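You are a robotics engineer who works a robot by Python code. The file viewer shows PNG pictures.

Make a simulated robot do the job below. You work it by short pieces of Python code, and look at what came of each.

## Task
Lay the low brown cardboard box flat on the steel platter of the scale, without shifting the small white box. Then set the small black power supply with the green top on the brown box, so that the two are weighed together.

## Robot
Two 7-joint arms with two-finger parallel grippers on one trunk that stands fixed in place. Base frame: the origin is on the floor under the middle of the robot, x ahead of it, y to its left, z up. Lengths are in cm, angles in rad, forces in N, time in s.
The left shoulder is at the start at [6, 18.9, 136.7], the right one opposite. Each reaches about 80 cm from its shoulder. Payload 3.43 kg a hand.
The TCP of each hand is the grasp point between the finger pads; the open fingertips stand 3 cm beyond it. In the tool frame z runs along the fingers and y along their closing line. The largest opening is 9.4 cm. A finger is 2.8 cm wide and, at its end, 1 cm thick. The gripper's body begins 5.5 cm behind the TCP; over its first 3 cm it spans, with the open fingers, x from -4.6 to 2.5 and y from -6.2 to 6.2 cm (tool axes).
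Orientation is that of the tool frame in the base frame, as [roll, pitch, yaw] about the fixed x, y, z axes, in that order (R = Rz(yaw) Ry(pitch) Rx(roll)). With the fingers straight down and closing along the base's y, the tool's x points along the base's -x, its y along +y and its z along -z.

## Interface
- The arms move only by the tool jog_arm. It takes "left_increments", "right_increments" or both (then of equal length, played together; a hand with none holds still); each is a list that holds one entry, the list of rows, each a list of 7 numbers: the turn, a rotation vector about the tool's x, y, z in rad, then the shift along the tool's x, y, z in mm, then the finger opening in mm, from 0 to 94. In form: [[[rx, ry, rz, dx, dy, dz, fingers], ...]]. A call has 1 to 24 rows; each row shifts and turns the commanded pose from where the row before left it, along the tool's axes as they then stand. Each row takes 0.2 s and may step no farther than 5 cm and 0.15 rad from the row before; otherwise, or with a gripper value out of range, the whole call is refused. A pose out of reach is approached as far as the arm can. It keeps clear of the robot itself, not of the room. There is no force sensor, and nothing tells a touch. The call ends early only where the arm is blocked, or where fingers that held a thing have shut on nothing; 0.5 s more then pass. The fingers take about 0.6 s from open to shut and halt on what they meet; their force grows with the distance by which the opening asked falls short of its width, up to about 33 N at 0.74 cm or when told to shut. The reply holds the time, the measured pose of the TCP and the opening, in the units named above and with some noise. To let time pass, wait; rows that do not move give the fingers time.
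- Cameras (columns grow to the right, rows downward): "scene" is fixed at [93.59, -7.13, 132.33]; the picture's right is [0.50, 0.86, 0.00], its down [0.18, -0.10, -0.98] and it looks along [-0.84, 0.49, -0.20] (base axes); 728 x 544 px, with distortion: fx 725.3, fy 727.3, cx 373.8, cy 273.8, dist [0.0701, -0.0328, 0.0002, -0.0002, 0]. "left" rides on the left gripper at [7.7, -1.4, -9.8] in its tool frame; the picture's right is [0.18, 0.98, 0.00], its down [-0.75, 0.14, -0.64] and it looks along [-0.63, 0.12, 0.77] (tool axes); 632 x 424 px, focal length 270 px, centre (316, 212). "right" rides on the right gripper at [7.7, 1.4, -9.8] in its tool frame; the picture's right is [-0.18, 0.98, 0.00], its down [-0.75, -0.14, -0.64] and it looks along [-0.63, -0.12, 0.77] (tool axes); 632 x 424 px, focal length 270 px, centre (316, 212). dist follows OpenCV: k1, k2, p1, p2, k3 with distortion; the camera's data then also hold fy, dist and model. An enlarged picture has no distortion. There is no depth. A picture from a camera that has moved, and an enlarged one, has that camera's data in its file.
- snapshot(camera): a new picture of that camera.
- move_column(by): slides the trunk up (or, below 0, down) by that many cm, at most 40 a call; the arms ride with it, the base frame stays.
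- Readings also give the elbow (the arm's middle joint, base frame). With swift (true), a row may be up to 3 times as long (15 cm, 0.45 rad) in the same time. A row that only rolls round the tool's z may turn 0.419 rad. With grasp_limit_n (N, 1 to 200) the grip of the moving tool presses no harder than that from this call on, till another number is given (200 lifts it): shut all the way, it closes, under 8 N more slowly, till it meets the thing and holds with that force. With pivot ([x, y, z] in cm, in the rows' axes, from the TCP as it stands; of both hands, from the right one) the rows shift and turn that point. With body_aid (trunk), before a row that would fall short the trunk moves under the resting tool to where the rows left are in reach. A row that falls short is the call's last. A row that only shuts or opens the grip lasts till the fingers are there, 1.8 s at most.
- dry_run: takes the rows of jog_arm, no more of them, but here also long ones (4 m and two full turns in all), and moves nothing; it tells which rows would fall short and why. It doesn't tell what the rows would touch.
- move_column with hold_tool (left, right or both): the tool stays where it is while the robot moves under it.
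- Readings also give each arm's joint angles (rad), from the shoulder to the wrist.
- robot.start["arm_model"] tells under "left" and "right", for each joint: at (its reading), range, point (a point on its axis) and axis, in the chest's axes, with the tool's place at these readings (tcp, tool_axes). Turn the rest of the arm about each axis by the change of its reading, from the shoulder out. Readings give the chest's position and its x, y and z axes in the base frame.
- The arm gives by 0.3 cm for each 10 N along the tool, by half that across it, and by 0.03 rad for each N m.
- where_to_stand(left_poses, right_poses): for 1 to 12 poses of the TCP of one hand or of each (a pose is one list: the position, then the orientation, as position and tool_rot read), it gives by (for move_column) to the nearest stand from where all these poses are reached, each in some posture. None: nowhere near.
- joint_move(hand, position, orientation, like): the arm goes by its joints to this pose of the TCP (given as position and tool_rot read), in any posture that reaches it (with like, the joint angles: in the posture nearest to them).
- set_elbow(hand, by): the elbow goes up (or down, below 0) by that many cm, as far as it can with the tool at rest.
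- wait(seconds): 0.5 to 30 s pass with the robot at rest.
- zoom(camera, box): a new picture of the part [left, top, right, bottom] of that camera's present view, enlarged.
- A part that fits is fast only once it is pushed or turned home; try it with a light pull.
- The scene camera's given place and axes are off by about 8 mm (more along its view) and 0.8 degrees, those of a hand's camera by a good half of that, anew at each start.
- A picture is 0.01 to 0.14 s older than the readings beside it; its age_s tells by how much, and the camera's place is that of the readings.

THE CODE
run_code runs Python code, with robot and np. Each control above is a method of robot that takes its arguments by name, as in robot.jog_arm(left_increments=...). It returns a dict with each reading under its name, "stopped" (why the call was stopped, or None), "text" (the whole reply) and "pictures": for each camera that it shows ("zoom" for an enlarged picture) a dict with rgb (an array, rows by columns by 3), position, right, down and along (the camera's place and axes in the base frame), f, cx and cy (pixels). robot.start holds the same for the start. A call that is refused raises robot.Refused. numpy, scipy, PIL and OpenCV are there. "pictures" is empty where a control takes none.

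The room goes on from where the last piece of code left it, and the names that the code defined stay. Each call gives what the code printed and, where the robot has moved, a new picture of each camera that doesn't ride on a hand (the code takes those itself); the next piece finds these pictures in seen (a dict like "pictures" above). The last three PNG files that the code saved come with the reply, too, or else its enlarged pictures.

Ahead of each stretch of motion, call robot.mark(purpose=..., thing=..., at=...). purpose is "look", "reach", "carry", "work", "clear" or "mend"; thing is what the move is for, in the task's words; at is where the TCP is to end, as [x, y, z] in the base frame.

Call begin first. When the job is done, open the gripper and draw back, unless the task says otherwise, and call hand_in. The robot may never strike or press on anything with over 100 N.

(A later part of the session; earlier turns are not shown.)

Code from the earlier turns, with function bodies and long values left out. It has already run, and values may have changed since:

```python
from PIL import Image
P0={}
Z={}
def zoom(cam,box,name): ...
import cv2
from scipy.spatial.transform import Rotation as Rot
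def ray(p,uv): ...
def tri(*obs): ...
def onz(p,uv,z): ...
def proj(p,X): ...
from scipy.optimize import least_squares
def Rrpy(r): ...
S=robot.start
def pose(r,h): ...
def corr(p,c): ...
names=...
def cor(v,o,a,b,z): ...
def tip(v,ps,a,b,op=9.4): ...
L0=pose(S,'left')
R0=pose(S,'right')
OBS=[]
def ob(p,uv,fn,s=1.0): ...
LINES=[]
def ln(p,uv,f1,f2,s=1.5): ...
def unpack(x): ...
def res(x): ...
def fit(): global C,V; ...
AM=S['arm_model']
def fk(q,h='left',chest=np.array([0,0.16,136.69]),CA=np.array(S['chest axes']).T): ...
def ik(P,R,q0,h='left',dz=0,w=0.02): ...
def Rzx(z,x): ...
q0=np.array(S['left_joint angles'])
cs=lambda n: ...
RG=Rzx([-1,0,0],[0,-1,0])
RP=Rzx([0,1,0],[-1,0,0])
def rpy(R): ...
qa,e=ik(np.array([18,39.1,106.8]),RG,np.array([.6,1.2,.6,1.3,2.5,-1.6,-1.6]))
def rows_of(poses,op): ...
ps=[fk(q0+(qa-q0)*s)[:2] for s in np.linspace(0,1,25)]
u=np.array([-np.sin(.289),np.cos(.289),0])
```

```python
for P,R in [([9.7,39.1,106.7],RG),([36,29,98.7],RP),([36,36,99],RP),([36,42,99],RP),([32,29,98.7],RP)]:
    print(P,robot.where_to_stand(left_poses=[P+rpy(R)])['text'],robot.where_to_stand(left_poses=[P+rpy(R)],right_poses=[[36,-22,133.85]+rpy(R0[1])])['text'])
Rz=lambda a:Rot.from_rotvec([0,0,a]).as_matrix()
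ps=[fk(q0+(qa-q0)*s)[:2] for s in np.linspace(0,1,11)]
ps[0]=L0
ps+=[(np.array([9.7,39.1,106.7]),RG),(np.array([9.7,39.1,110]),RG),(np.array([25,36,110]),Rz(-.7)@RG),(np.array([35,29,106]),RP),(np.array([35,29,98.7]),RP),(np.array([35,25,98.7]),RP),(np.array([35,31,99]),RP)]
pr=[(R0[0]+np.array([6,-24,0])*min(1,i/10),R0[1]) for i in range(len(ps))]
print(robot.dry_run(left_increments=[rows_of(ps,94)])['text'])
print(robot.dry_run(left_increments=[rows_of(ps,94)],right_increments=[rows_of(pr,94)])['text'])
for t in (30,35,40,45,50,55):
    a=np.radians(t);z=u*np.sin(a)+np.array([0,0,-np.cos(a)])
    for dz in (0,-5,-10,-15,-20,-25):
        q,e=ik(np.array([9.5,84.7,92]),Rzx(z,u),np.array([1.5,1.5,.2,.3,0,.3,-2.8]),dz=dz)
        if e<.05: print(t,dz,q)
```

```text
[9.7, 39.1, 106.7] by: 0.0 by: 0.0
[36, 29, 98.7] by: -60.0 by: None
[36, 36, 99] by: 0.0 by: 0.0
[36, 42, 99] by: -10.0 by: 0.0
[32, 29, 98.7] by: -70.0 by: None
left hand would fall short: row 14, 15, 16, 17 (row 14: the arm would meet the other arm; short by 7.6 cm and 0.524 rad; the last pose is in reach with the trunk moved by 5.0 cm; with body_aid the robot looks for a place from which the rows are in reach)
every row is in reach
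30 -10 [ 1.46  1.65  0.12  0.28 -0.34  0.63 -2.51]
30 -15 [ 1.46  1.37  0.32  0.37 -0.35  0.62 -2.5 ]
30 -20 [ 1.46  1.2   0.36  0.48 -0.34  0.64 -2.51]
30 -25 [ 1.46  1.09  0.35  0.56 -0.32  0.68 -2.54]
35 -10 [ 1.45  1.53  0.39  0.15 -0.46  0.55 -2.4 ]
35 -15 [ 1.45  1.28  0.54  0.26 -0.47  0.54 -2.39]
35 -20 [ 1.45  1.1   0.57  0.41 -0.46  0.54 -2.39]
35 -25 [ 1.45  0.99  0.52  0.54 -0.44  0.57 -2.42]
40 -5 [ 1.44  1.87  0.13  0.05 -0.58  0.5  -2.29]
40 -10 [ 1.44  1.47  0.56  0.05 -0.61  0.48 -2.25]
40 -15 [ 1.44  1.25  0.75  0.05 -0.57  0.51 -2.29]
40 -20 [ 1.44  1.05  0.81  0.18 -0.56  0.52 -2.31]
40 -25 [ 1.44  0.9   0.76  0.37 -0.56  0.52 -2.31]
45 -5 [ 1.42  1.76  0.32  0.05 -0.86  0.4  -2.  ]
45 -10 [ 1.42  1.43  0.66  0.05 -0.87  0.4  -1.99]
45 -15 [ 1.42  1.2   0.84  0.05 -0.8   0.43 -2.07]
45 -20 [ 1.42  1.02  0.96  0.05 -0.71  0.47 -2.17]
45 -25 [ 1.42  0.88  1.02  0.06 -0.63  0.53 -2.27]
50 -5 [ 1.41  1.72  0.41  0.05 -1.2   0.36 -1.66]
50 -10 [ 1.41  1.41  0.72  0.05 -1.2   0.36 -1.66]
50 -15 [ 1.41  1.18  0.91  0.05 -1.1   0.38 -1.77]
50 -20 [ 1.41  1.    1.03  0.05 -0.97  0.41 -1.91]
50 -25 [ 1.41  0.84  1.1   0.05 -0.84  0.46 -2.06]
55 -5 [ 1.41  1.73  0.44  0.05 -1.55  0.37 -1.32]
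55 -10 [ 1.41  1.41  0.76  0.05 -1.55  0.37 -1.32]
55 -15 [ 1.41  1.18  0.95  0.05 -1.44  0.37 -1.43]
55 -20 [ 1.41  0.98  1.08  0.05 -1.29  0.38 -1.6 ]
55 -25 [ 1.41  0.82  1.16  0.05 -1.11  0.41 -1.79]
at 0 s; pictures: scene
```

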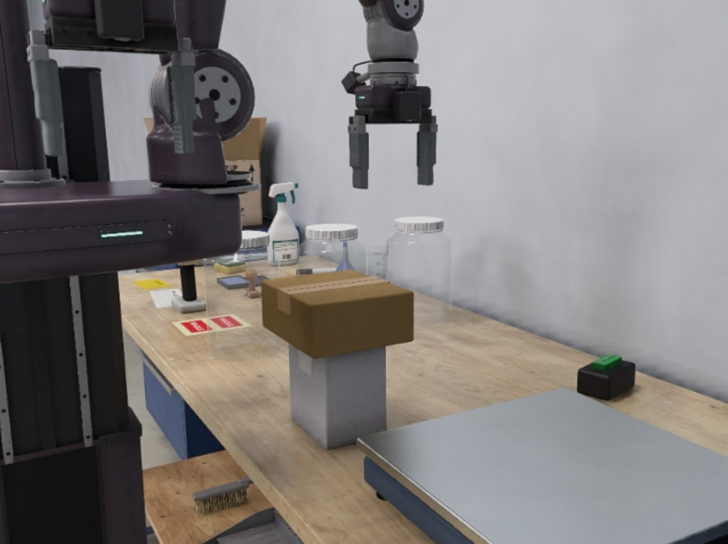

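```python
from scipy.special import comb
from scipy.spatial.transform import Slerp
def bez(Cp,s):
    Cp=np.array(Cp,float);n=len(Cp)-1
    return sum(comb(n,i)*s**i*(1-s)**(n-i)*Cp[i] for i in range(n+1))
PRE=np.array([15.5,39.1,106.7])
qa,e=ik(PRE,RG,np.array([.6,1.2,.6,1.3,2.5,-1.6,-1.6]))
def boxdist(X,c,h): return np.linalg.norm(np.maximum(np.abs(X-c)-h,0),axis=-1)
HP=np.array([[a*1.4,b*5.7,3] for a in(1,-1) for b in(1,-1)]+[[0,0,3]]+[[a,b*6.5,-5.5] for a in(-4.6,2.5) for b in(1,-1)]+[[9.5,-1.4,-9]])
ss=np.linspace(0,1,17)
def cost(x):
    Cp=[q0,*x.reshape(-1,7),qa];qs=np.array([bez(Cp,s) for s in ss]);F=[fk(q) for q in qs];r=[]
    for i in range(len(ss)-1):
        r+=list(F[i+1][0]-F[i][0]);r+=list(12*Rot.from_matrix(F[i][1].T@F[i+1][1]).as_rotvec());r+=list(22*(qs[i+1]-qs[i]))
        d=boxdist(F[i][0]+HP@F[i][1].T,np.array([-.3,39.1,106.5]),np.array([9.5,7.9,3.7])).min()
        r.append(5*max(0,min(5,3.3+10*(1-ss[i]))-d))
    return np.array(r)
so=least_squares(cost,np.array([q0+(qa-q0)*s for s in(.25,.5,.75)]).ravel(),max_nfev=15)
CP=[q0,*so.x.reshape(-1,7),qa]
def ease(n,k=.25):
    t=(np.arange(n)+.5)/n;v=np.minimum(1,np.minimum(t,1-t)/k+.1);return np.r_[0,np.cumsum(v)/v.sum()]
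def resample(fn,n,k=.25,wr=30):
    g=np.linspace(0,1,161);F=[fn(s) for s in g]
    d=[np.hypot(np.linalg.norm(b[0]-a[0]),wr*Rot.from_matrix(a[1].T@b[1]).magnitude())+1e-6 for a,b in zip(F[:-1],F[1:])]
    c=np.r_[0,np.cumsum(d)];sv=np.interp(ease(n,k)*c[-1],c,g)
    return [fn(s) for s in sv],sv
off=L0[0]-fk(q0)[0]
fn=lambda s:(fk(bez(CP,s))[0]+off*(1-s),Rot.from_matrix(fk(bez(CP,s))[1]).as_matrix())
ps,sv=resample(fn,24,.15)
for s,(p,R) in zip(sv,ps): print(round(s,2),p,R[:,2],bez(CP,s),round(boxdist(p+HP@R.T,np.array([-.3,39.1,106.5]),np.array([9.5,7.9,3.7])).min(),1))
ps[0]=L0;ps[-1]=(PRE,RG)
rowsL=rows_of(ps,94);print(np.linalg.norm(np.array(rowsL)[:,:3],axis=1).max())
print(robot.dry_run(left_increments=[rowsL])['text'])
tail=[(np.array([9.7,39.1,106.7]),RG),(np.array([9.7,39.1,110]),RG),(np.array([25,36,110]),Rz(-.7)@RG),(np.array([35,29,106]),RP),(np.array([35,31,98.7]),RP),(np.array([35,25.5,98.7]),RP),(np.array([35,31,99]),RP)]
pl=ps[::2]+tail
for d in ([2,-10,0],[3,-14,0],[4,-18,0],[5,-22,0]):
    pr=[(R0[0]+np.array(d)*min(1,i/12),Rz(.35*min(1,i/12))@R0[1]) for i in range(len(pl))]
    print(d,robot.dry_run(left_increments=[rows_of(pl,94)],right_increments=[rows_of(pr,94)])['text'])
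```

```text
0.0 [  6.53  45.23 127.69] [ 0. -0. -1.] [ 1.55  0.01  0.18  2.28  0.    0.67 -1.55] 14.5
0.01 [  6.84  45.48 127.23] [ 0.01  0.01 -1.  ] [ 1.55  0.02  0.19  2.28  0.02  0.64 -1.55] 14.0
0.04 [  7.56  46.   126.25] [ 0.04  0.03 -1.  ] [ 1.54  0.04  0.21  2.28  0.08  0.58 -1.56] 12.8
0.08 [  8.72  46.74 124.79] [ 0.08  0.07 -0.99] [ 1.53  0.07  0.23  2.29  0.17  0.48 -1.58] 11.2
0.13 [ 10.19  47.63 123.  ] [ 0.11  0.12 -0.99] [ 1.5   0.11  0.27  2.29  0.29  0.36 -1.59] 9.2
0.18 [ 11.52  48.45 121.23] [ 0.11  0.17 -0.98] [ 1.45  0.16  0.3   2.29  0.43  0.23 -1.6 ] 7.6
0.23 [ 12.58  49.2  119.47] [ 0.09  0.23 -0.97] [ 1.39  0.2   0.34  2.29  0.58  0.09 -1.61] 6.7
0.29 [ 13.28  49.83 117.8 ] [ 0.04  0.28 -0.96] [ 1.32  0.25  0.37  2.28  0.73 -0.05 -1.63] 6.2
0.34 [ 13.65  50.34 116.3 ] [-0.04  0.33 -0.94] [ 1.24  0.3   0.4   2.25  0.88 -0.19 -1.64] 5.9
0.39 [ 13.81  50.73 115.04] [-0.14  0.37 -0.92] [ 1.16  0.36  0.43  2.22  1.03 -0.32 -1.65] 5.9
0.44 [ 13.89  51.02 114.02] [-0.24  0.41 -0.88] [ 1.08  0.42  0.45  2.18  1.18 -0.45 -1.65] 5.8
0.49 [ 14.    51.2  113.24] [-0.34  0.44 -0.83] [ 1.    0.49  0.47  2.13  1.32 -0.57 -1.66] 5.7
0.54 [ 14.22  51.22 112.63] [-0.44  0.47 -0.77] [ 0.92  0.55  0.48  2.06  1.45 -0.69 -1.67] 5.7
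0.59 [ 14.57  51.06 112.12] [-0.53  0.49 -0.69] [ 0.85  0.63  0.5   1.99  1.58 -0.81 -1.68] 5.7
0.64 [ 15.03  50.66 111.66] [-0.62  0.5  -0.61] [ 0.78  0.7   0.5   1.91  1.7  -0.92 -1.68] 5.7
0.69 [ 15.55  49.98 111.16] [-0.69  0.49 -0.52] [ 0.72  0.78  0.51  1.82  1.82 -1.03 -1.69] 5.7
0.74 [ 16.02  49.01 110.6 ] [-0.76  0.47 -0.44] [ 0.67  0.87  0.52  1.72  1.94 -1.13 -1.69] 5.7
0.79 [ 16.37  47.8  109.96] [-0.83  0.43 -0.36] [ 0.63  0.95  0.52  1.62  2.04 -1.23 -1.69] 5.1
0.83 [ 16.54  46.39 109.28] [-0.88  0.38 -0.28] [ 0.6   1.03  0.52  1.53  2.15 -1.32 -1.68] 4.7
0.88 [ 16.52  44.86 108.59] [-0.93  0.31 -0.21] [ 0.59  1.1   0.52  1.44  2.24 -1.41 -1.68] 4.5
0.91 [ 16.34  43.25 107.94] [-0.96  0.23 -0.15] [ 0.58  1.17  0.53  1.36  2.33 -1.49 -1.67] 4.3
0.95 [ 16.05  41.62 107.37] [-0.99  0.15 -0.09] [ 0.58  1.23  0.53  1.28  2.42 -1.56 -1.66] 3.9
0.98 [ 15.77  40.33 106.99] [-1.    0.07 -0.04] [ 0.58  1.27  0.53  1.23  2.49 -1.61 -1.65] 3.6
0.99 [ 15.59  39.49 106.79] [-1.    0.02 -0.01] [ 0.59  1.3   0.54  1.2   2.53 -1.65 -1.64] 3.4
1.0 [ 15.5  39.1 106.7] [-1.  0. -0.] [ 0.59  1.31  0.54  1.18  2.55 -1.66 -1.63] 3.3
0.12346697329830972
every row is in reach
[2, -10, 0] every row is in reach
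[3, -14, 0] every row is in reach
[4, -18, 0] every row is in reach
[5, -22, 0] every row is in reach
at 0 s; pictures: scene
```

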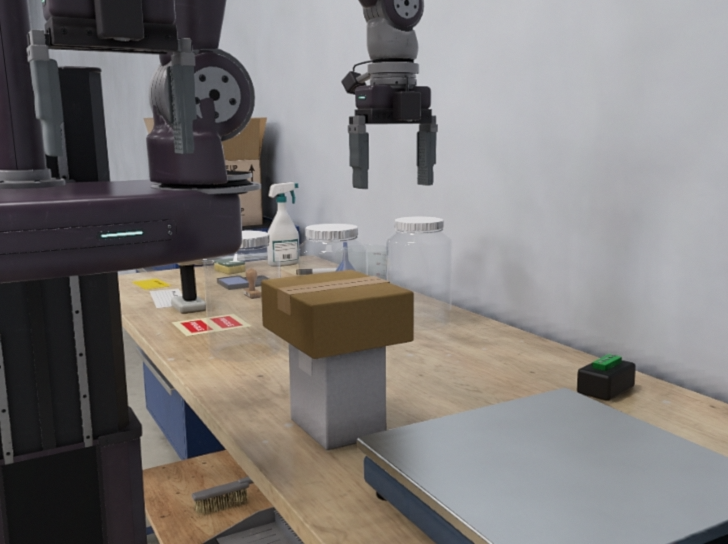

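```python
e=ease(24,.3)
pr=[(R0[0]+np.array([3,-17,0])*s,Rz(.35*s)@R0[1]) for s in e]
robot.mark(purpose='reach',thing='low brown cardboard box',at=[9.7,39.1,106.7])
r=robot.jog_arm(left_increments=[rowsL],right_increments=[rows_of(pr,94)])
print(r['text'])
def snap(c,name=None,k=2):
    p=robot.snapshot(camera=c)['pictures'][c];p['cam']=c;name=name or c;Z[name]=p
    Image.fromarray(p['rgb']).resize((p['rgb'].shape[1]*k,p['rgb'].shape[0]*k),Image.LANCZOS).save(name+'.png');return p
def zoom(cam,box,name):
    p=robot.zoom(camera=cam,box=box)['pictures']['zoom'];p['cam']=cam;Z[name]=p
    Image.fromarray(p['rgb']).save(name+'.png');return p
snap('left','l1');snap('right','r1');zoom('scene',[245,255,495,442],'s1')
L1=pose(r,'left');R1=pose(r,'right')
```

```text
t: 6.0
left_position: [15.54, 38.97, 106.98]
left_tool_rot: [1.569, 0.008, -1.573]
left_opening: 9.38
left_joint angles: [0.59, 1.529, 0.047, 1.538, 2.55, -1.595, -1.58]
left_elbow: [32.36, 36.84, 134.02]
right_position: [30.96, -11.72, 134.04]
right_tool_rot: [3.14, -0.007, -2.79]
right_opening: 9.41
right_joint angles: [-0.276, -0.101, 0.138, 2.19, 0.002, 0.918, -0.077]
right_elbow: [8.47, -18.08, 168.13]
left joints allow a turn about the tool's z of: [1.396, -4.538]
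right joints allow a turn about the tool's z of: [2.967, -2.793]
trunk travel left (down, up): [-93.9, 5.1]
chest position: [0.08, 0.08, 136.67]
chest axes: [[1.0, 0.0, -0.001], [0.0, 1.0, -0.0009], [0.001, 0.0009, 1.0]]
at 6 s; pictures: scene, l1.png, r1.png, s1.png
```

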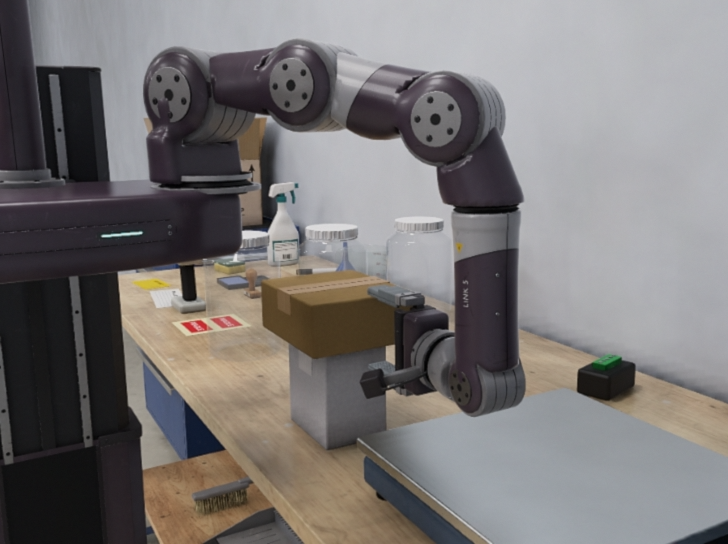

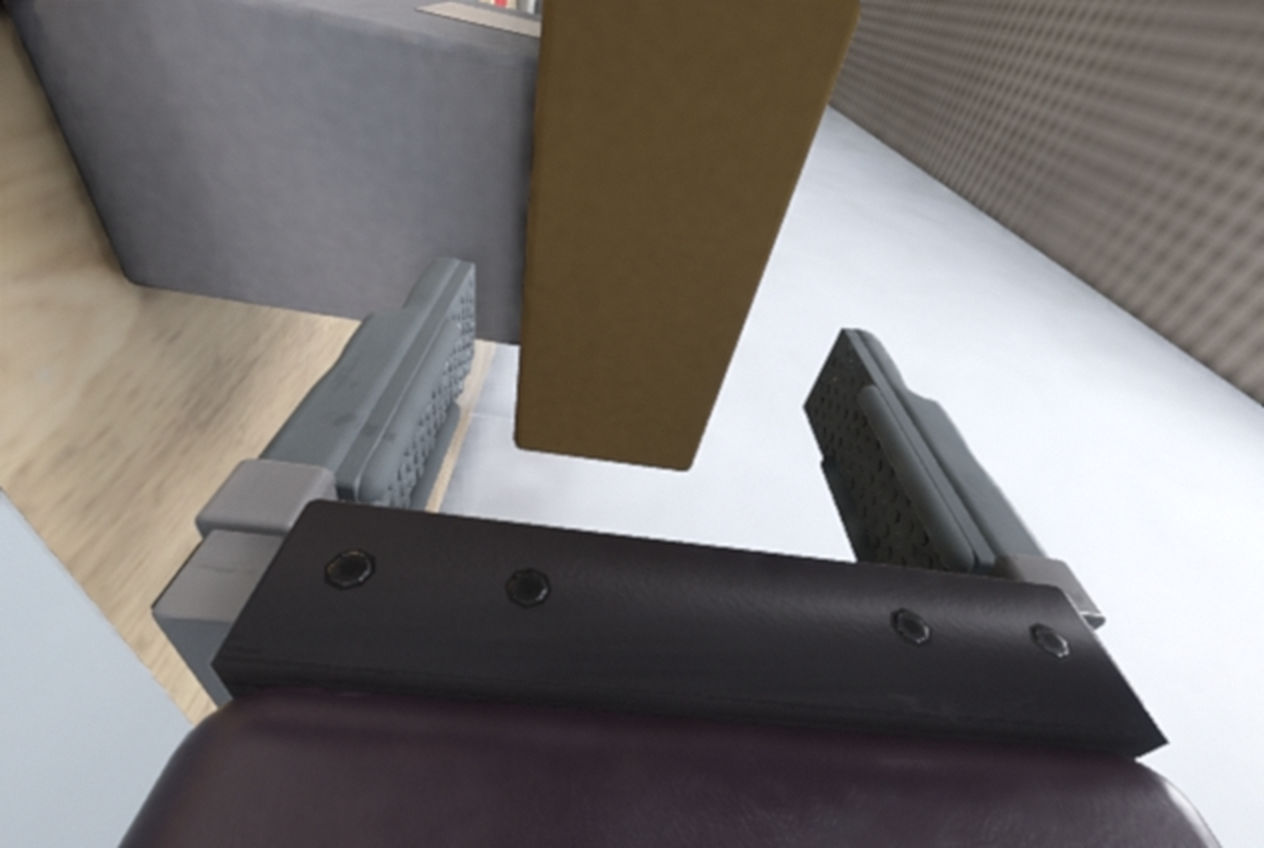

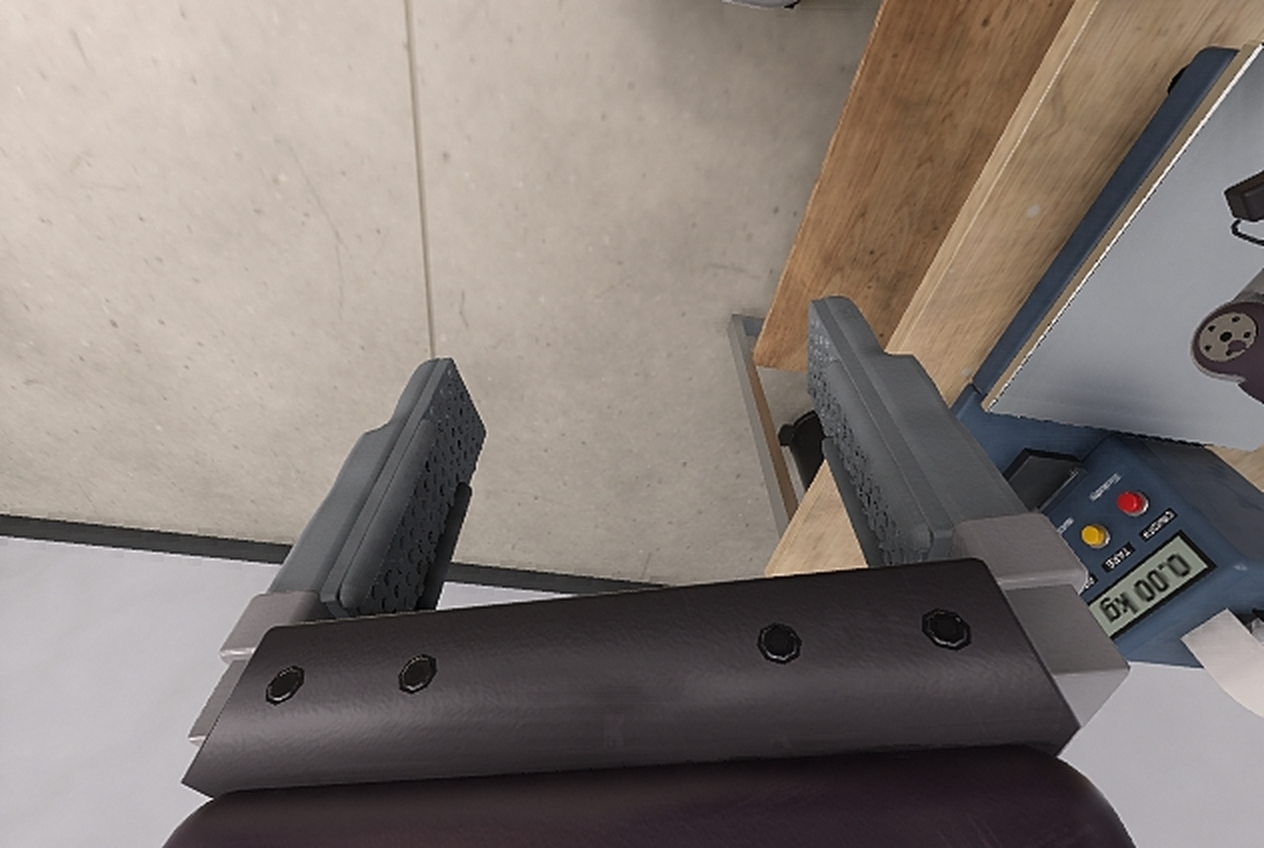

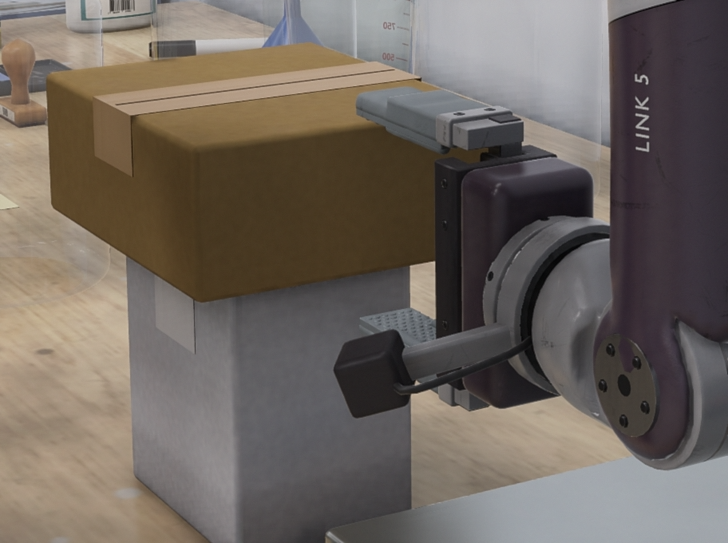

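```python
h=lambda *a:np.array(a)/2-.25
ob(Z['l1'],h(514,447),lambda v:cor(v,'b',1,1,v['bz']-v['bh']),1);ob(Z['l1'],h(691,472),lambda v:cor(v,'b',1,1,v['bz']),1)
ln(Z['l1'],h(542,30),lambda v:cor(v,'b',1,-1,v['bz']-v['bh']),lambda v:cor(v,'b',1,1,v['bz']-v['bh']),1)
ln(Z['l1'],h(828,105),lambda v:cor(v,'b',1,-1,v['bz']),lambda v:cor(v,'b',1,1,v['bz']),1)
ob(Z['l1'],h(127,281),lambda v:cor(v,'w',1,1,v['tz']),1)
ln(Z['l1'],h(518,345),lambda v:cor(v,'w',1,1,v['tz']),lambda v:cor(v,'w',1,1,v['tz']+10),1)
ln(Z['l1'],h(500,58),lambda v:cor(v,'w',1,-1,v['tz']),lambda v:cor(v,'w',1,-1,v['tz']+10),3)
ln(Z['l1'],h(20,40),lambda v:cor(v,'w',1,-1,v['tz']),lambda v:cor(v,'w',1,1,v['tz']),1.5)
ln(Z['l1'],h(2,490),lambda v:cor(v,'p',-1,-1,v['pz']),lambda v:cor(v,'p',-1,1,v['pz']),1.5)
ln(Z['l1'],h(190,722),lambda v:cor(v,'p',-1,-1,v['pz']),lambda v:cor(v,'p',-1,1,v['pz']),1.5)
ob(Z['r1'],h(987,411),lambda v:cor(v,'p',1,-1,v['pz']),1.2);ob(Z['r1'],h(1262,44),lambda v:cor(v,'p',-1,-1,v['pz']),1.5)
ob(Z['s1'],(359,317),lambda v:tip(v,L1,-1,-1),2.5);ob(Z['s1'],(356,113),lambda v:tip(v,L1,-1,1),2.5)
fit()
print('brown face',V['bx']+V['bl']/2,'white face',V['wx']+V['wl']/2,'mid z',V['bz']-V['bh']/2,'platter edge',V['py']-V['pw']/2)
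```

```text
scene [ 0.43 -1.15  0.04] [ 0.1  -1.15  0.37]
left [-0.43 -0.04  0.21] [ 0.   -0.21  0.02]
right [ 0.06 -0.89 -0.14] [ 0.25 -0.01 -0.28]
{'tz': (88.183, 0.13), 'bx': (-0.246, 0.17), 'by': (39.001, 0.07), 'byaw': (0.005, 0.01), 'bl': (18.883, 0.28), 'bw': (15.678, 0.08), 'bh': (7.34, 0.06), 'bz': (110.164, 0.05), 'wx': (0.094, 0.23), 'wy': (38.813, 0.12), 'wyaw': (0.003, 0.01), 'wl': (13.069, 0.26), 'ww': (9.614, 0.1), 'px': (35.884, 0.15), 'py': (49.868, 0.13), 'pyaw': (0.001, 0.0), 'pl': (34.678, 0.25), 'pw': (34.568, 0.15), 'pz': (95.034, 0.1), 'sx': (9.137, 0.15), 'sy': (85.743, 0.19), 'syaw': (0.294, 0.01), 'sl': (5.705, 0.1), 'sw': (9.521, 0.13), 'sh': (4.165, 0.11), 'gz': (93.696, 0.11), 'gp': (1.194, 0.03), 'fw': (1.405, 0.04), 'fl': (2.93, 0.06)}
24.677762663642433 [ 0.72 -1.92  0.04  0.15 -1.83  0.59 -1.24 -0.12  0.42  0.   -0.6   0.06
  0.17 -2.55 -0.27  0.74 -0.04 -0.8   1.03 -0.7   0.95 -0.4  -0.34 -0.25
 -0.36  0.    0.9   0.05 -0.71 -0.11 -0.66 -0.27 -0.52 -0.16  1.   -1.31
 -0.4  -0.76 -0.94  0.35 -0.16 -0.18  0.32  0.65  0.07  0.2  -0.11 -1.51
  0.09  0.03 -0.32 -0.23 -0.43 -0.25  0.41 -0.08  0.67  0.25  0.13  0.46
 -0.21  0.45 -0.03 -0.38 -0.96 -1.08  0.27  0.63  0.17 -0.39  0.94 -0.29
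 -1.04 -0.68 -0.21  0.49  0.33  0.62  0.2   0.16 -0.04 -0.   -0.16  0.11
  0.04 -0.05 -0.04  0.07  0.02 -0.05  0.13  0.04 -0.08 -0.    0.02 -0.01
 -0.28  0.08 -0.04 -0.06  0.34  0.04  0.46  0.18 -0.17  0.49  0.03 -0.14
 -0.28 -0.47 -0.17 -0.    0.29 -0.31  0.42  0.31 -0.28  0.05  0.25  0.4
 -0.22 -0.01 -0.01 -0.1  -0.06  0.07  0.22  0.87  0.21  0.39  0.44  1.08
 -0.16  0.56 -0.27 -0.25  0.44 -1.74  0.12 -0.19  0.57  0.98 -0.12 -0.93
  0.11  0.17 -0.16  0.62  0.3  -0.12 -0.09  0.65  0.15 -0.15  0.28]
brown face 9.19576508808256 white face 6.628737647656245 mid z 106.49384029755807 platter edge 32.58360916673017
at 6 s; pictures: none, as the robot has not moved
```

```python
from scipy.ndimage import map_coordinates,gaussian_filter
zoom('left',[0,0,300,200],'l1w');zoom('left',[150,0,510,242],'l1b')
names.update(br=.4,wr=.5)
def axp(v,o,a,b,t):
    r=v[o+'r'];lo,hi=((v['bz']-v['bh'],v['bz']) if o=='b' else (v['tz'],v['bz']-v['bh']))
    return cor(v,o,a*(1-2*r/v[o+'l']),b*(1-2*r/v[o+'w']),hi-r if t else lo+r)
def shp(v,o,a,b,t):
    lo,hi=((v['bz']-v['bh'],v['bz']) if o=='b' else (v['tz'],v['bz']-v['bh']));return cor(v,o,a,b,hi if t else lo)
SIL=[];DR={}
def sil(n,o,A,B,fr,wid=9):
    p=Z[n];q=cs(n);im=gaussian_filter(p['rgb'].astype(float),(.8,.8,0));DR.setdefault(n,p['rgb'].copy())
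    a3,b3=shp(V,o,*A),shp(V,o,*B)
    for f in fr:
        c=proj(q,a3+(b3-a3)*f);d=proj(q,a3+(b3-a3)*(f+.01))-c;d/=np.linalg.norm(d);nn=np.array([-d[1],d[0]])
        if not(5<c[0]<im.shape[1]-5 and 5<c[1]<im.shape[0]-5): continue
        t=np.arange(-wid,wid,.1);pts=c+t[:,None,None]*nn+np.arange(-4,5)[None,:,None]*d
        pr=np.stack([map_coordinates(im[...,k],[pts[...,1],pts[...,0]],order=3,mode='nearest').mean(1) for k in range(3)],1)
        g=np.linalg.norm(np.gradient(pr,axis=0),axis=1);uv=c+t[g.argmax()]*nn
        SIL.append((p,uv,o,A,B));cv2.circle(DR[n],tuple(int(round(x)) for x in uv),2,(255,0,0),-1)
F3=(.15,.5,.85)
sil('sbox','b',(1,1,0),(1,1,1),F3);sil('sbox','b',(-1,-1,0),(-1,-1,1),(.15,.5));sil('sbox','b',(1,-1,0),(1,1,0),F3);sil('sbox','b',(-1,-1,0),(1,-1,0),F3)
sil('sbox','b',(-1,-1,1),(-1,1,1),(.15,.3,.7));sil('sbox','b',(-1,1,1),(1,1,1),(.15,.85))
sil('sbox','w',(1,1,0),(1,1,1),(.2,.5,.8));sil('sbox','w',(-1,-1,0),(-1,-1,1),(.15,.4,.7));sil('sbox','w',(-1,-1,0),(1,-1,0),(.3,.7))
sil('lbox','b',(1,-1,1),(1,1,1),(.07,.5,.85));sil('lbox','b',(-1,-1,1),(1,-1,1),(.8,.93));sil('lbox','b',(-1,1,1),(1,1,1),(.7,.93))
sil('l1b','b',(1,1,0),(1,1,1),F3);sil('l1b','b',(1,-1,1),(1,1,1),(.2,.5,.85));sil('l1b','b',(1,-1,0),(1,1,0),(.2,.5,.85))
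sil('l1w','w',(1,1,0),(1,1,1),(.15,.45,.85));sil('l1w','w',(1,-1,0),(1,1,0),(.3,.55,.85))
_res=res
def res(x):
    C,v=unpack(x);r=list(_res(x))
    k=20
    for p,uv,fn,s in OBS:
        if any(p is Z[n] for n in('sbox','l1')) or (p is Z['lbox'] and uv[1]<250): r[k]*=.25;r[k+1]*=.25
        k+=2
    for p,uv,f1,f2,s in LINES:
        if p is Z['sbox'] or (p is Z['l1'] and uv[1]<200): r[k]*=.25
        k+=1
    r+=[(v['br']-.4)/.12,(v['wr']-.5)/.15]
    for p,uv,o,A,B in SIL:
        oo,d=ray(corr(p,C[p['cam']]),uv);a=axp(v,o,*A);n=np.cross(d,axp(v,o,*B)-a);n/=np.linalg.norm(n)
        cen=(shp(v,o,0,0,0)+shp(v,o,0,0,1))/2
        if n@(a-cen)<0:n=-n
        r.append((n@(oo-a)-v[o+'r'])/.08)
    return np.array(r)
names.update(V);fit()
print('brown face',V['bx']+V['bl']/2,'white face',V['wx']+V['wl']/2,'mid z',V['bz']-V['bh']/2,'platter edge',V['py']-V['pw']/2)
for n in ('sbox','l1w','l1b'): Image.fromarray(DR[n]).save('d'+n+'.png')
```

```text
scene [ 0.2  -1.13  0.23] [ 0.1  -1.02  0.43]
left [-0.39 -0.07  0.22] [ 0.05 -0.26  0.1 ]
right [ 0.05 -0.9  -0.13] [ 0.32 -0.   -0.3 ]
{'tz': (88.127, 0.14), 'bx': (-0.225, 0.17), 'by': (39.006, 0.06), 'byaw': (0.002, 0.01), 'bl': (19.016, 0.27), 'bw': (15.776, 0.09), 'bh': (7.434, 0.06), 'bz': (110.19, 0.06), 'wx': (0.0, 0.29), 'wy': (38.864, 0.14), 'wyaw': (-0.0, 0.02), 'wl': (13.437, 0.35), 'ww': (9.751, 0.15), 'px': (35.819, 0.15), 'py': (49.844, 0.14), 'pyaw': (-0.0, 0.0), 'pl': (34.664, 0.26), 'pw': (34.545, 0.15), 'pz': (95.008, 0.1), 'sx': (9.143, 0.16), 'sy': (85.769, 0.21), 'syaw': (0.292, 0.01), 'sl': (5.702, 0.1), 'sw': (9.523, 0.13), 'sh': (4.178, 0.12), 'gz': (93.651, 0.12), 'gp': (1.194, 0.03), 'fw': (1.407, 0.04), 'fl': (2.966, 0.06), 'br': (0.359, 0.1), 'wr': (0.385, 0.13)}
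29.516707330126643 [ 0.34 -1.88  0.23  0.16 -1.61  0.68 -1.12 -0.21  0.44  0.14 -0.75  0.28
  0.15 -2.56 -0.25  0.93 -0.   -0.86  1.03 -0.34  0.81 -0.41 -0.45 -0.32
 -0.56 -0.06  0.65  0.06 -0.6  -0.15 -0.66 -0.3  -0.74  0.11  0.84 -1.07
 -0.67 -0.63 -1.15  0.48 -0.1  -0.19  0.37  0.65  0.04  0.22 -0.13 -1.49
 -0.1   0.    0.12 -0.12 -0.36 -0.13  0.1  -0.12  0.07  0.35  0.23  0.31
 -0.28  0.27 -0.26  0.29 -0.29  0.16  0.06  0.47 -0.3  -0.11  0.96 -0.08
 -1.   -0.64 -0.29  0.42  0.31  0.61  0.01  0.12 -0.04  0.02 -0.14  0.08
  0.04 -0.04 -0.03  0.06  0.02 -0.05  0.14  0.02 -0.08 -0.01  0.03 -0.02
 -0.27  0.07 -0.03 -0.07  0.33  0.06  0.47  0.18 -0.16  0.47  0.03 -0.03
 -0.26 -0.37 -0.15  0.06  0.3  -0.32  0.41  0.32 -0.26  0.04  0.25  0.41
 -0.25 -0.02 -0.03 -0.11 -0.12  0.08 -0.28  0.67  0.09  0.55 -0.28  0.97
 -0.15  0.54 -0.11 -0.3   0.35 -1.76 -0.   -0.35 -0.28 -0.17  0.45 -0.63
  0.19  0.13  0.01  0.59 -0.53  0.1  -0.65  0.12 -0.48 -0.09  0.15 -0.34
 -0.77  0.03  0.05  0.07  0.06  0.04 -0.89 -0.71 -0.64  0.08  0.24  0.51
  0.08 -0.07 -0.03  0.09 -0.14  0.34  0.23  0.46  0.13  0.04  0.01 -0.04
  0.05 -0.37  0.3   0.61 -0.33 -0.14 -1.06  0.91  0.09  0.13  0.16  0.46
  0.12 -0.29 -0.13  1.77  0.29 -0.27 -0.19 -0.07 -0.92  2.25 -0.9 ]
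brown face 9.283379080633527 white face 6.718416369649465 mid z 106.47282502400611 platter edge 32.572064978165244
at 6 s; pictures: dsbox.png, dl1w.png, dl1b.png
```

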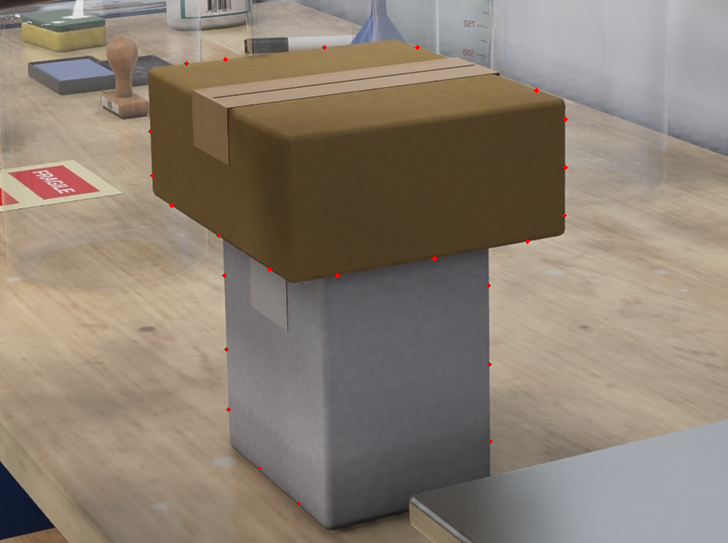

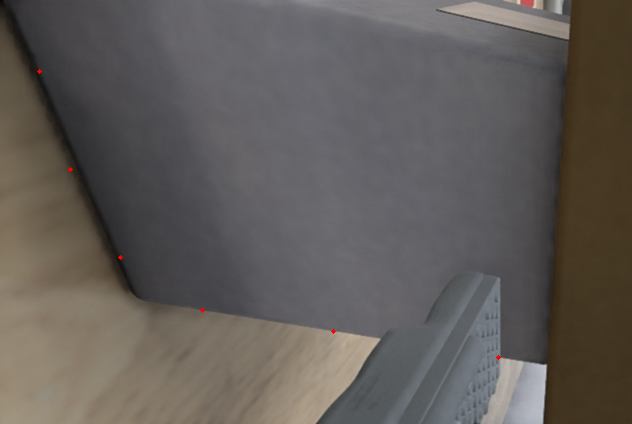

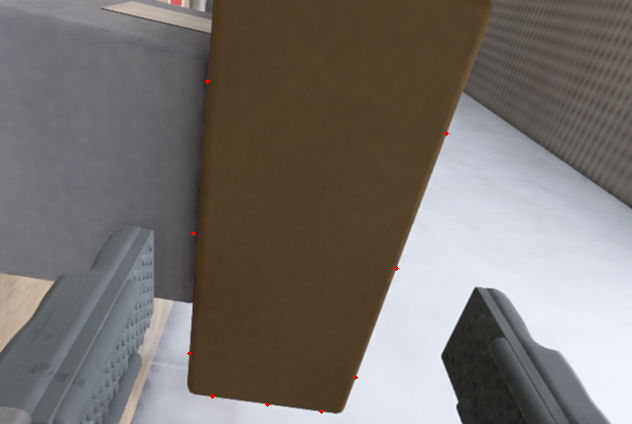

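```python
def fkr(r,h='left'): return fk(np.array(r[h+'_joint angles']),h,np.array(r['chest position']),np.array(r['chest axes']).T)
print('fk',fkr(r)[0],np.round(rpy(fkr(r)[1]),3).tolist())
def line(A,B,n,k=.3):
    sl=Slerp([0,1],Rot.from_matrix([A[1],B[1]]))
    return [(A[0]+(B[0]-A[0])*s,sl(min(1,s)).as_matrix()) for s in ease(n,k)]
def show(r):
    print(r['stopped'],'t',r['t'],r['left_position'],r['left_tool_rot'],r['left_opening'],r['left_joint angles'],'fk',fkr(r)[0],'chest',r['chest position'])
G=np.array([10.15,39.0,106.6])
r=robot.jog_arm(left_increments=[rows_of(line(L1,(G,Rrpy([1.570,0.003,-1.571])),7),94)]);show(r)
L2=pose(r,'left')
snap('left','l2');zoom('scene',[250,255,450,405],'s2')
```

```text
fk [ 15.41  38.83 106.9 ] [1.569, 0.006, -1.572]
None t 7.7 [10.01, 39.11, 106.43] [1.575, 0.003, -1.571] 9.38 [0.686, 1.485, 0.124, 1.656, 2.45, -1.471, -1.489] fk [ 10.03  38.91 106.63] chest [0.06, 0.1, 136.67]
at 8 s; pictures: scene, l2.png, s2.png
```

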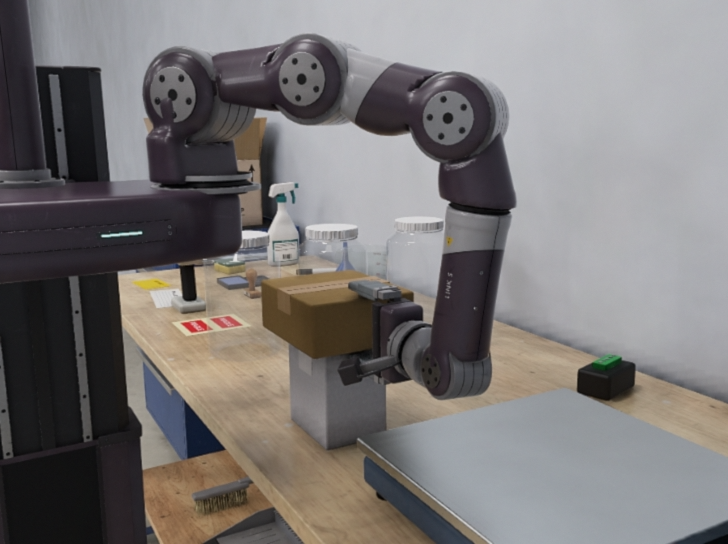

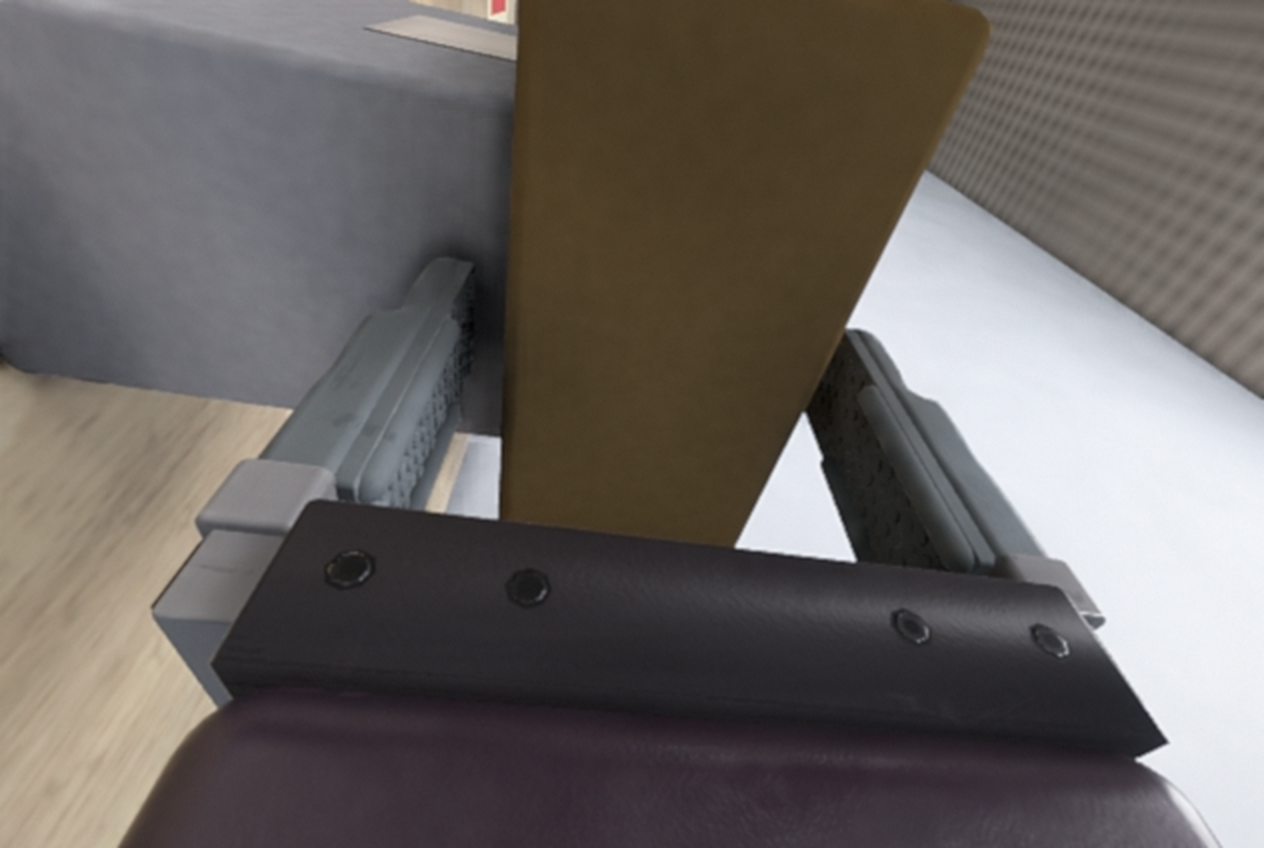

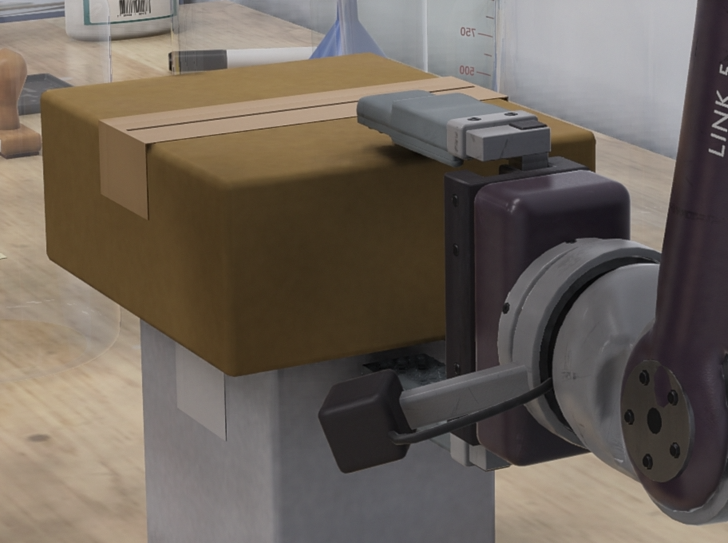

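```python
def onax(p,uv,ax,val):
    o,d=ray(p,uv);return o+d*(val-o[ax])/d[ax]
b=onax(cs('l2'),h(504,330),0,9.1);t=onax(cs('l2'),h(805,410),0,9.1);mid=(b[2]+t[2])/2
print(b,t,'mid-tcp',mid-L2[0][2],'white',onax(cs('l2'),h(500,437),1,43.6))
if abs(mid-L2[0][2])<.35:
    up=float(np.clip(10*(mid-L2[0][2])+1,0,4))
    r=robot.jog_arm(left_increments=[[[0,0,0,0,up,0,82],[0,0,0,0,0,0,0]]]);show(r)
    L3=pose(r,'left');snap('left','l3')
    if 6.8<r['left_opening']<7.7:
        robot.mark(purpose='carry',thing='low brown cardboard box',at=[35.5,29.1,98.8])
        r=robot.jog_arm(left_increments=[[[0,0,0,0,d,0,0] for d in (3,5,7,7,3)]]);show(r)
        L4=pose(r,'left');snap('left','l4');zoom('scene',[240,235,480,455],'s4')
```

```text
[  9.1   38.25 102.79] [  9.1   39.16 110.24] mid-tcp 0.08529292475675732 white [  6.8  43.6 102.4]
None t 9.0 [10.14, 39.02, 106.68] [1.576, -0.002, -1.573] 7.29 [0.686, 1.478, 0.127, 1.663, 2.45, -1.464, -1.491] fk [  9.99  38.86 106.7 ] chest [0.09, 0.11, 136.67]
None t 10.5 [10.03, 39.05, 109.13] [1.578, -0.005, -1.574] 7.29 [0.684, 1.393, 0.136, 1.738, 2.45, -1.466, -1.492] fk [ 10.1   38.93 109.26] chest [0.07, 0.13, 136.67]
at 10 s; pictures: scene, l3.png, l4.png, s4.png
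```

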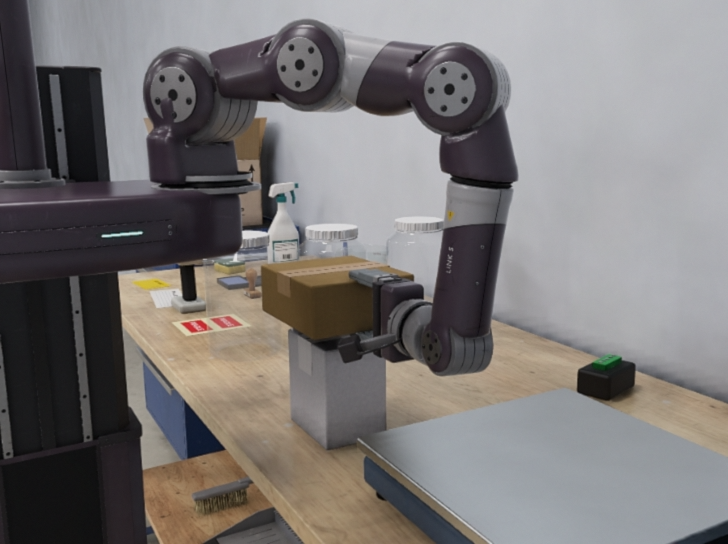

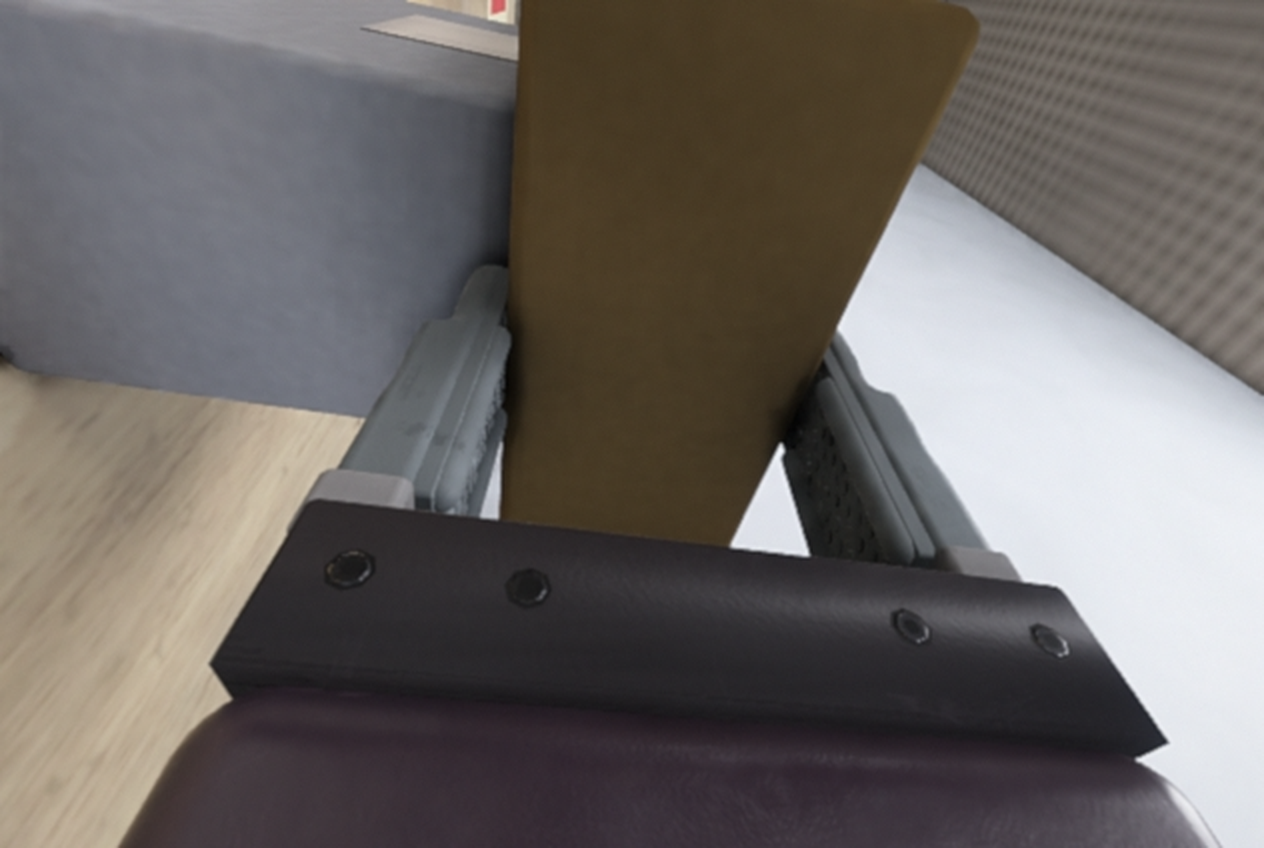

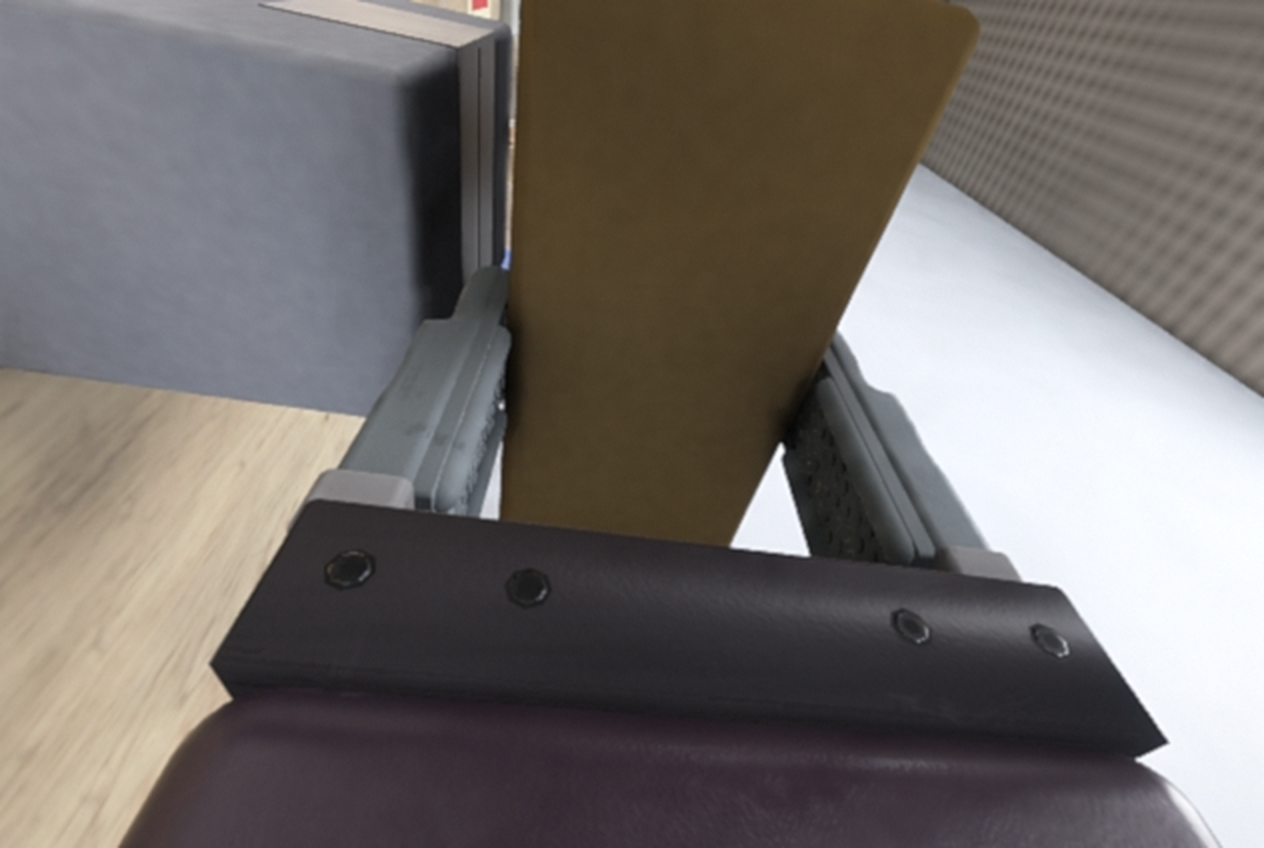

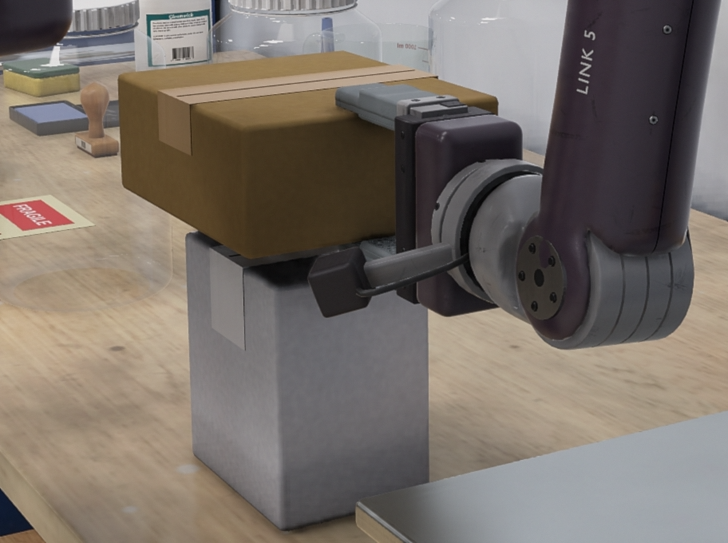

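```python
sm=lambda x:(lambda c:c*c*(3-2*c))(np.clip(x,0,1))
A=(np.array([10.07,39.03,109.17]),Rrpy([1.577,-0.002,-1.573]))
B=(np.array([35.,29.0,100.2]),RP)
ca=A[0]+A[1][:,2]*10.3;cb=B[0]+B[1][:,2]*10.3
sl=Slerp([0,1],Rot.from_matrix([A[1],B[1]]))
def fn(s):
    a=1-(1-s)**1.6
    R=sl(a).as_matrix();c=ca+(cb-ca)*a
    c[2]=ca[2]+(cb[2]-ca[2])*(np.clip((s-.42)/.58,0,1))**1.7
    return c-R[:,2]*10.3,R
ps,sv=resample(fn,22,.25)
BP=np.array([[a,-3.7,b] for a in np.linspace(-7.9,7.9,7) for b in np.linspace(.8,19.9,7)])
print([round(boxdist(p+BP@R.T,np.array([0,38.9,95.45]),np.array([6.8,4.9,7.35])).min(),1) for p,R in ps])
rw=rows_of(ps,0);print(np.linalg.norm(np.array(rw)[:,:3],axis=1).max())
d=robot.dry_run(left_increments=[rw])['text'];print(d)
if d.startswith('every'):
    r=robot.jog_arm(left_increments=[rw]);show(r);L5=pose(r,'left')
    snap('left','l5');snap('right','r5');zoom('scene',[330,340,630,544],'s5')
```

```text
[np.float64(2.6), np.float64(2.6), np.float64(2.6), np.float64(2.6), np.float64(2.5), np.float64(2.6), np.float64(2.6), np.float64(2.6), np.float64(2.6), np.float64(2.6), np.float64(2.6), np.float64(2.6), np.float64(2.7), np.float64(4.0), np.float64(6.2), np.float64(8.7), np.float64(11.5), np.float64(14.5), np.float64(17.0), np.float64(18.7), np.float64(19.8), np.float64(20.2), np.float64(20.3)]
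0.09787399038546983
every row is in reach
None t 15.3 [35.01, 29.05, 100.09] [1.58, -0.02, -3.138] 7.29 [-0.344, 1.676, 0.154, 1.422, 1.918, -1.524, -1.485] fk [ 34.98  28.9  100.14] chest [0.24, -0.0, 136.67]
at 15 s; pictures: scene, l5.png, r5.png, s5.png
```

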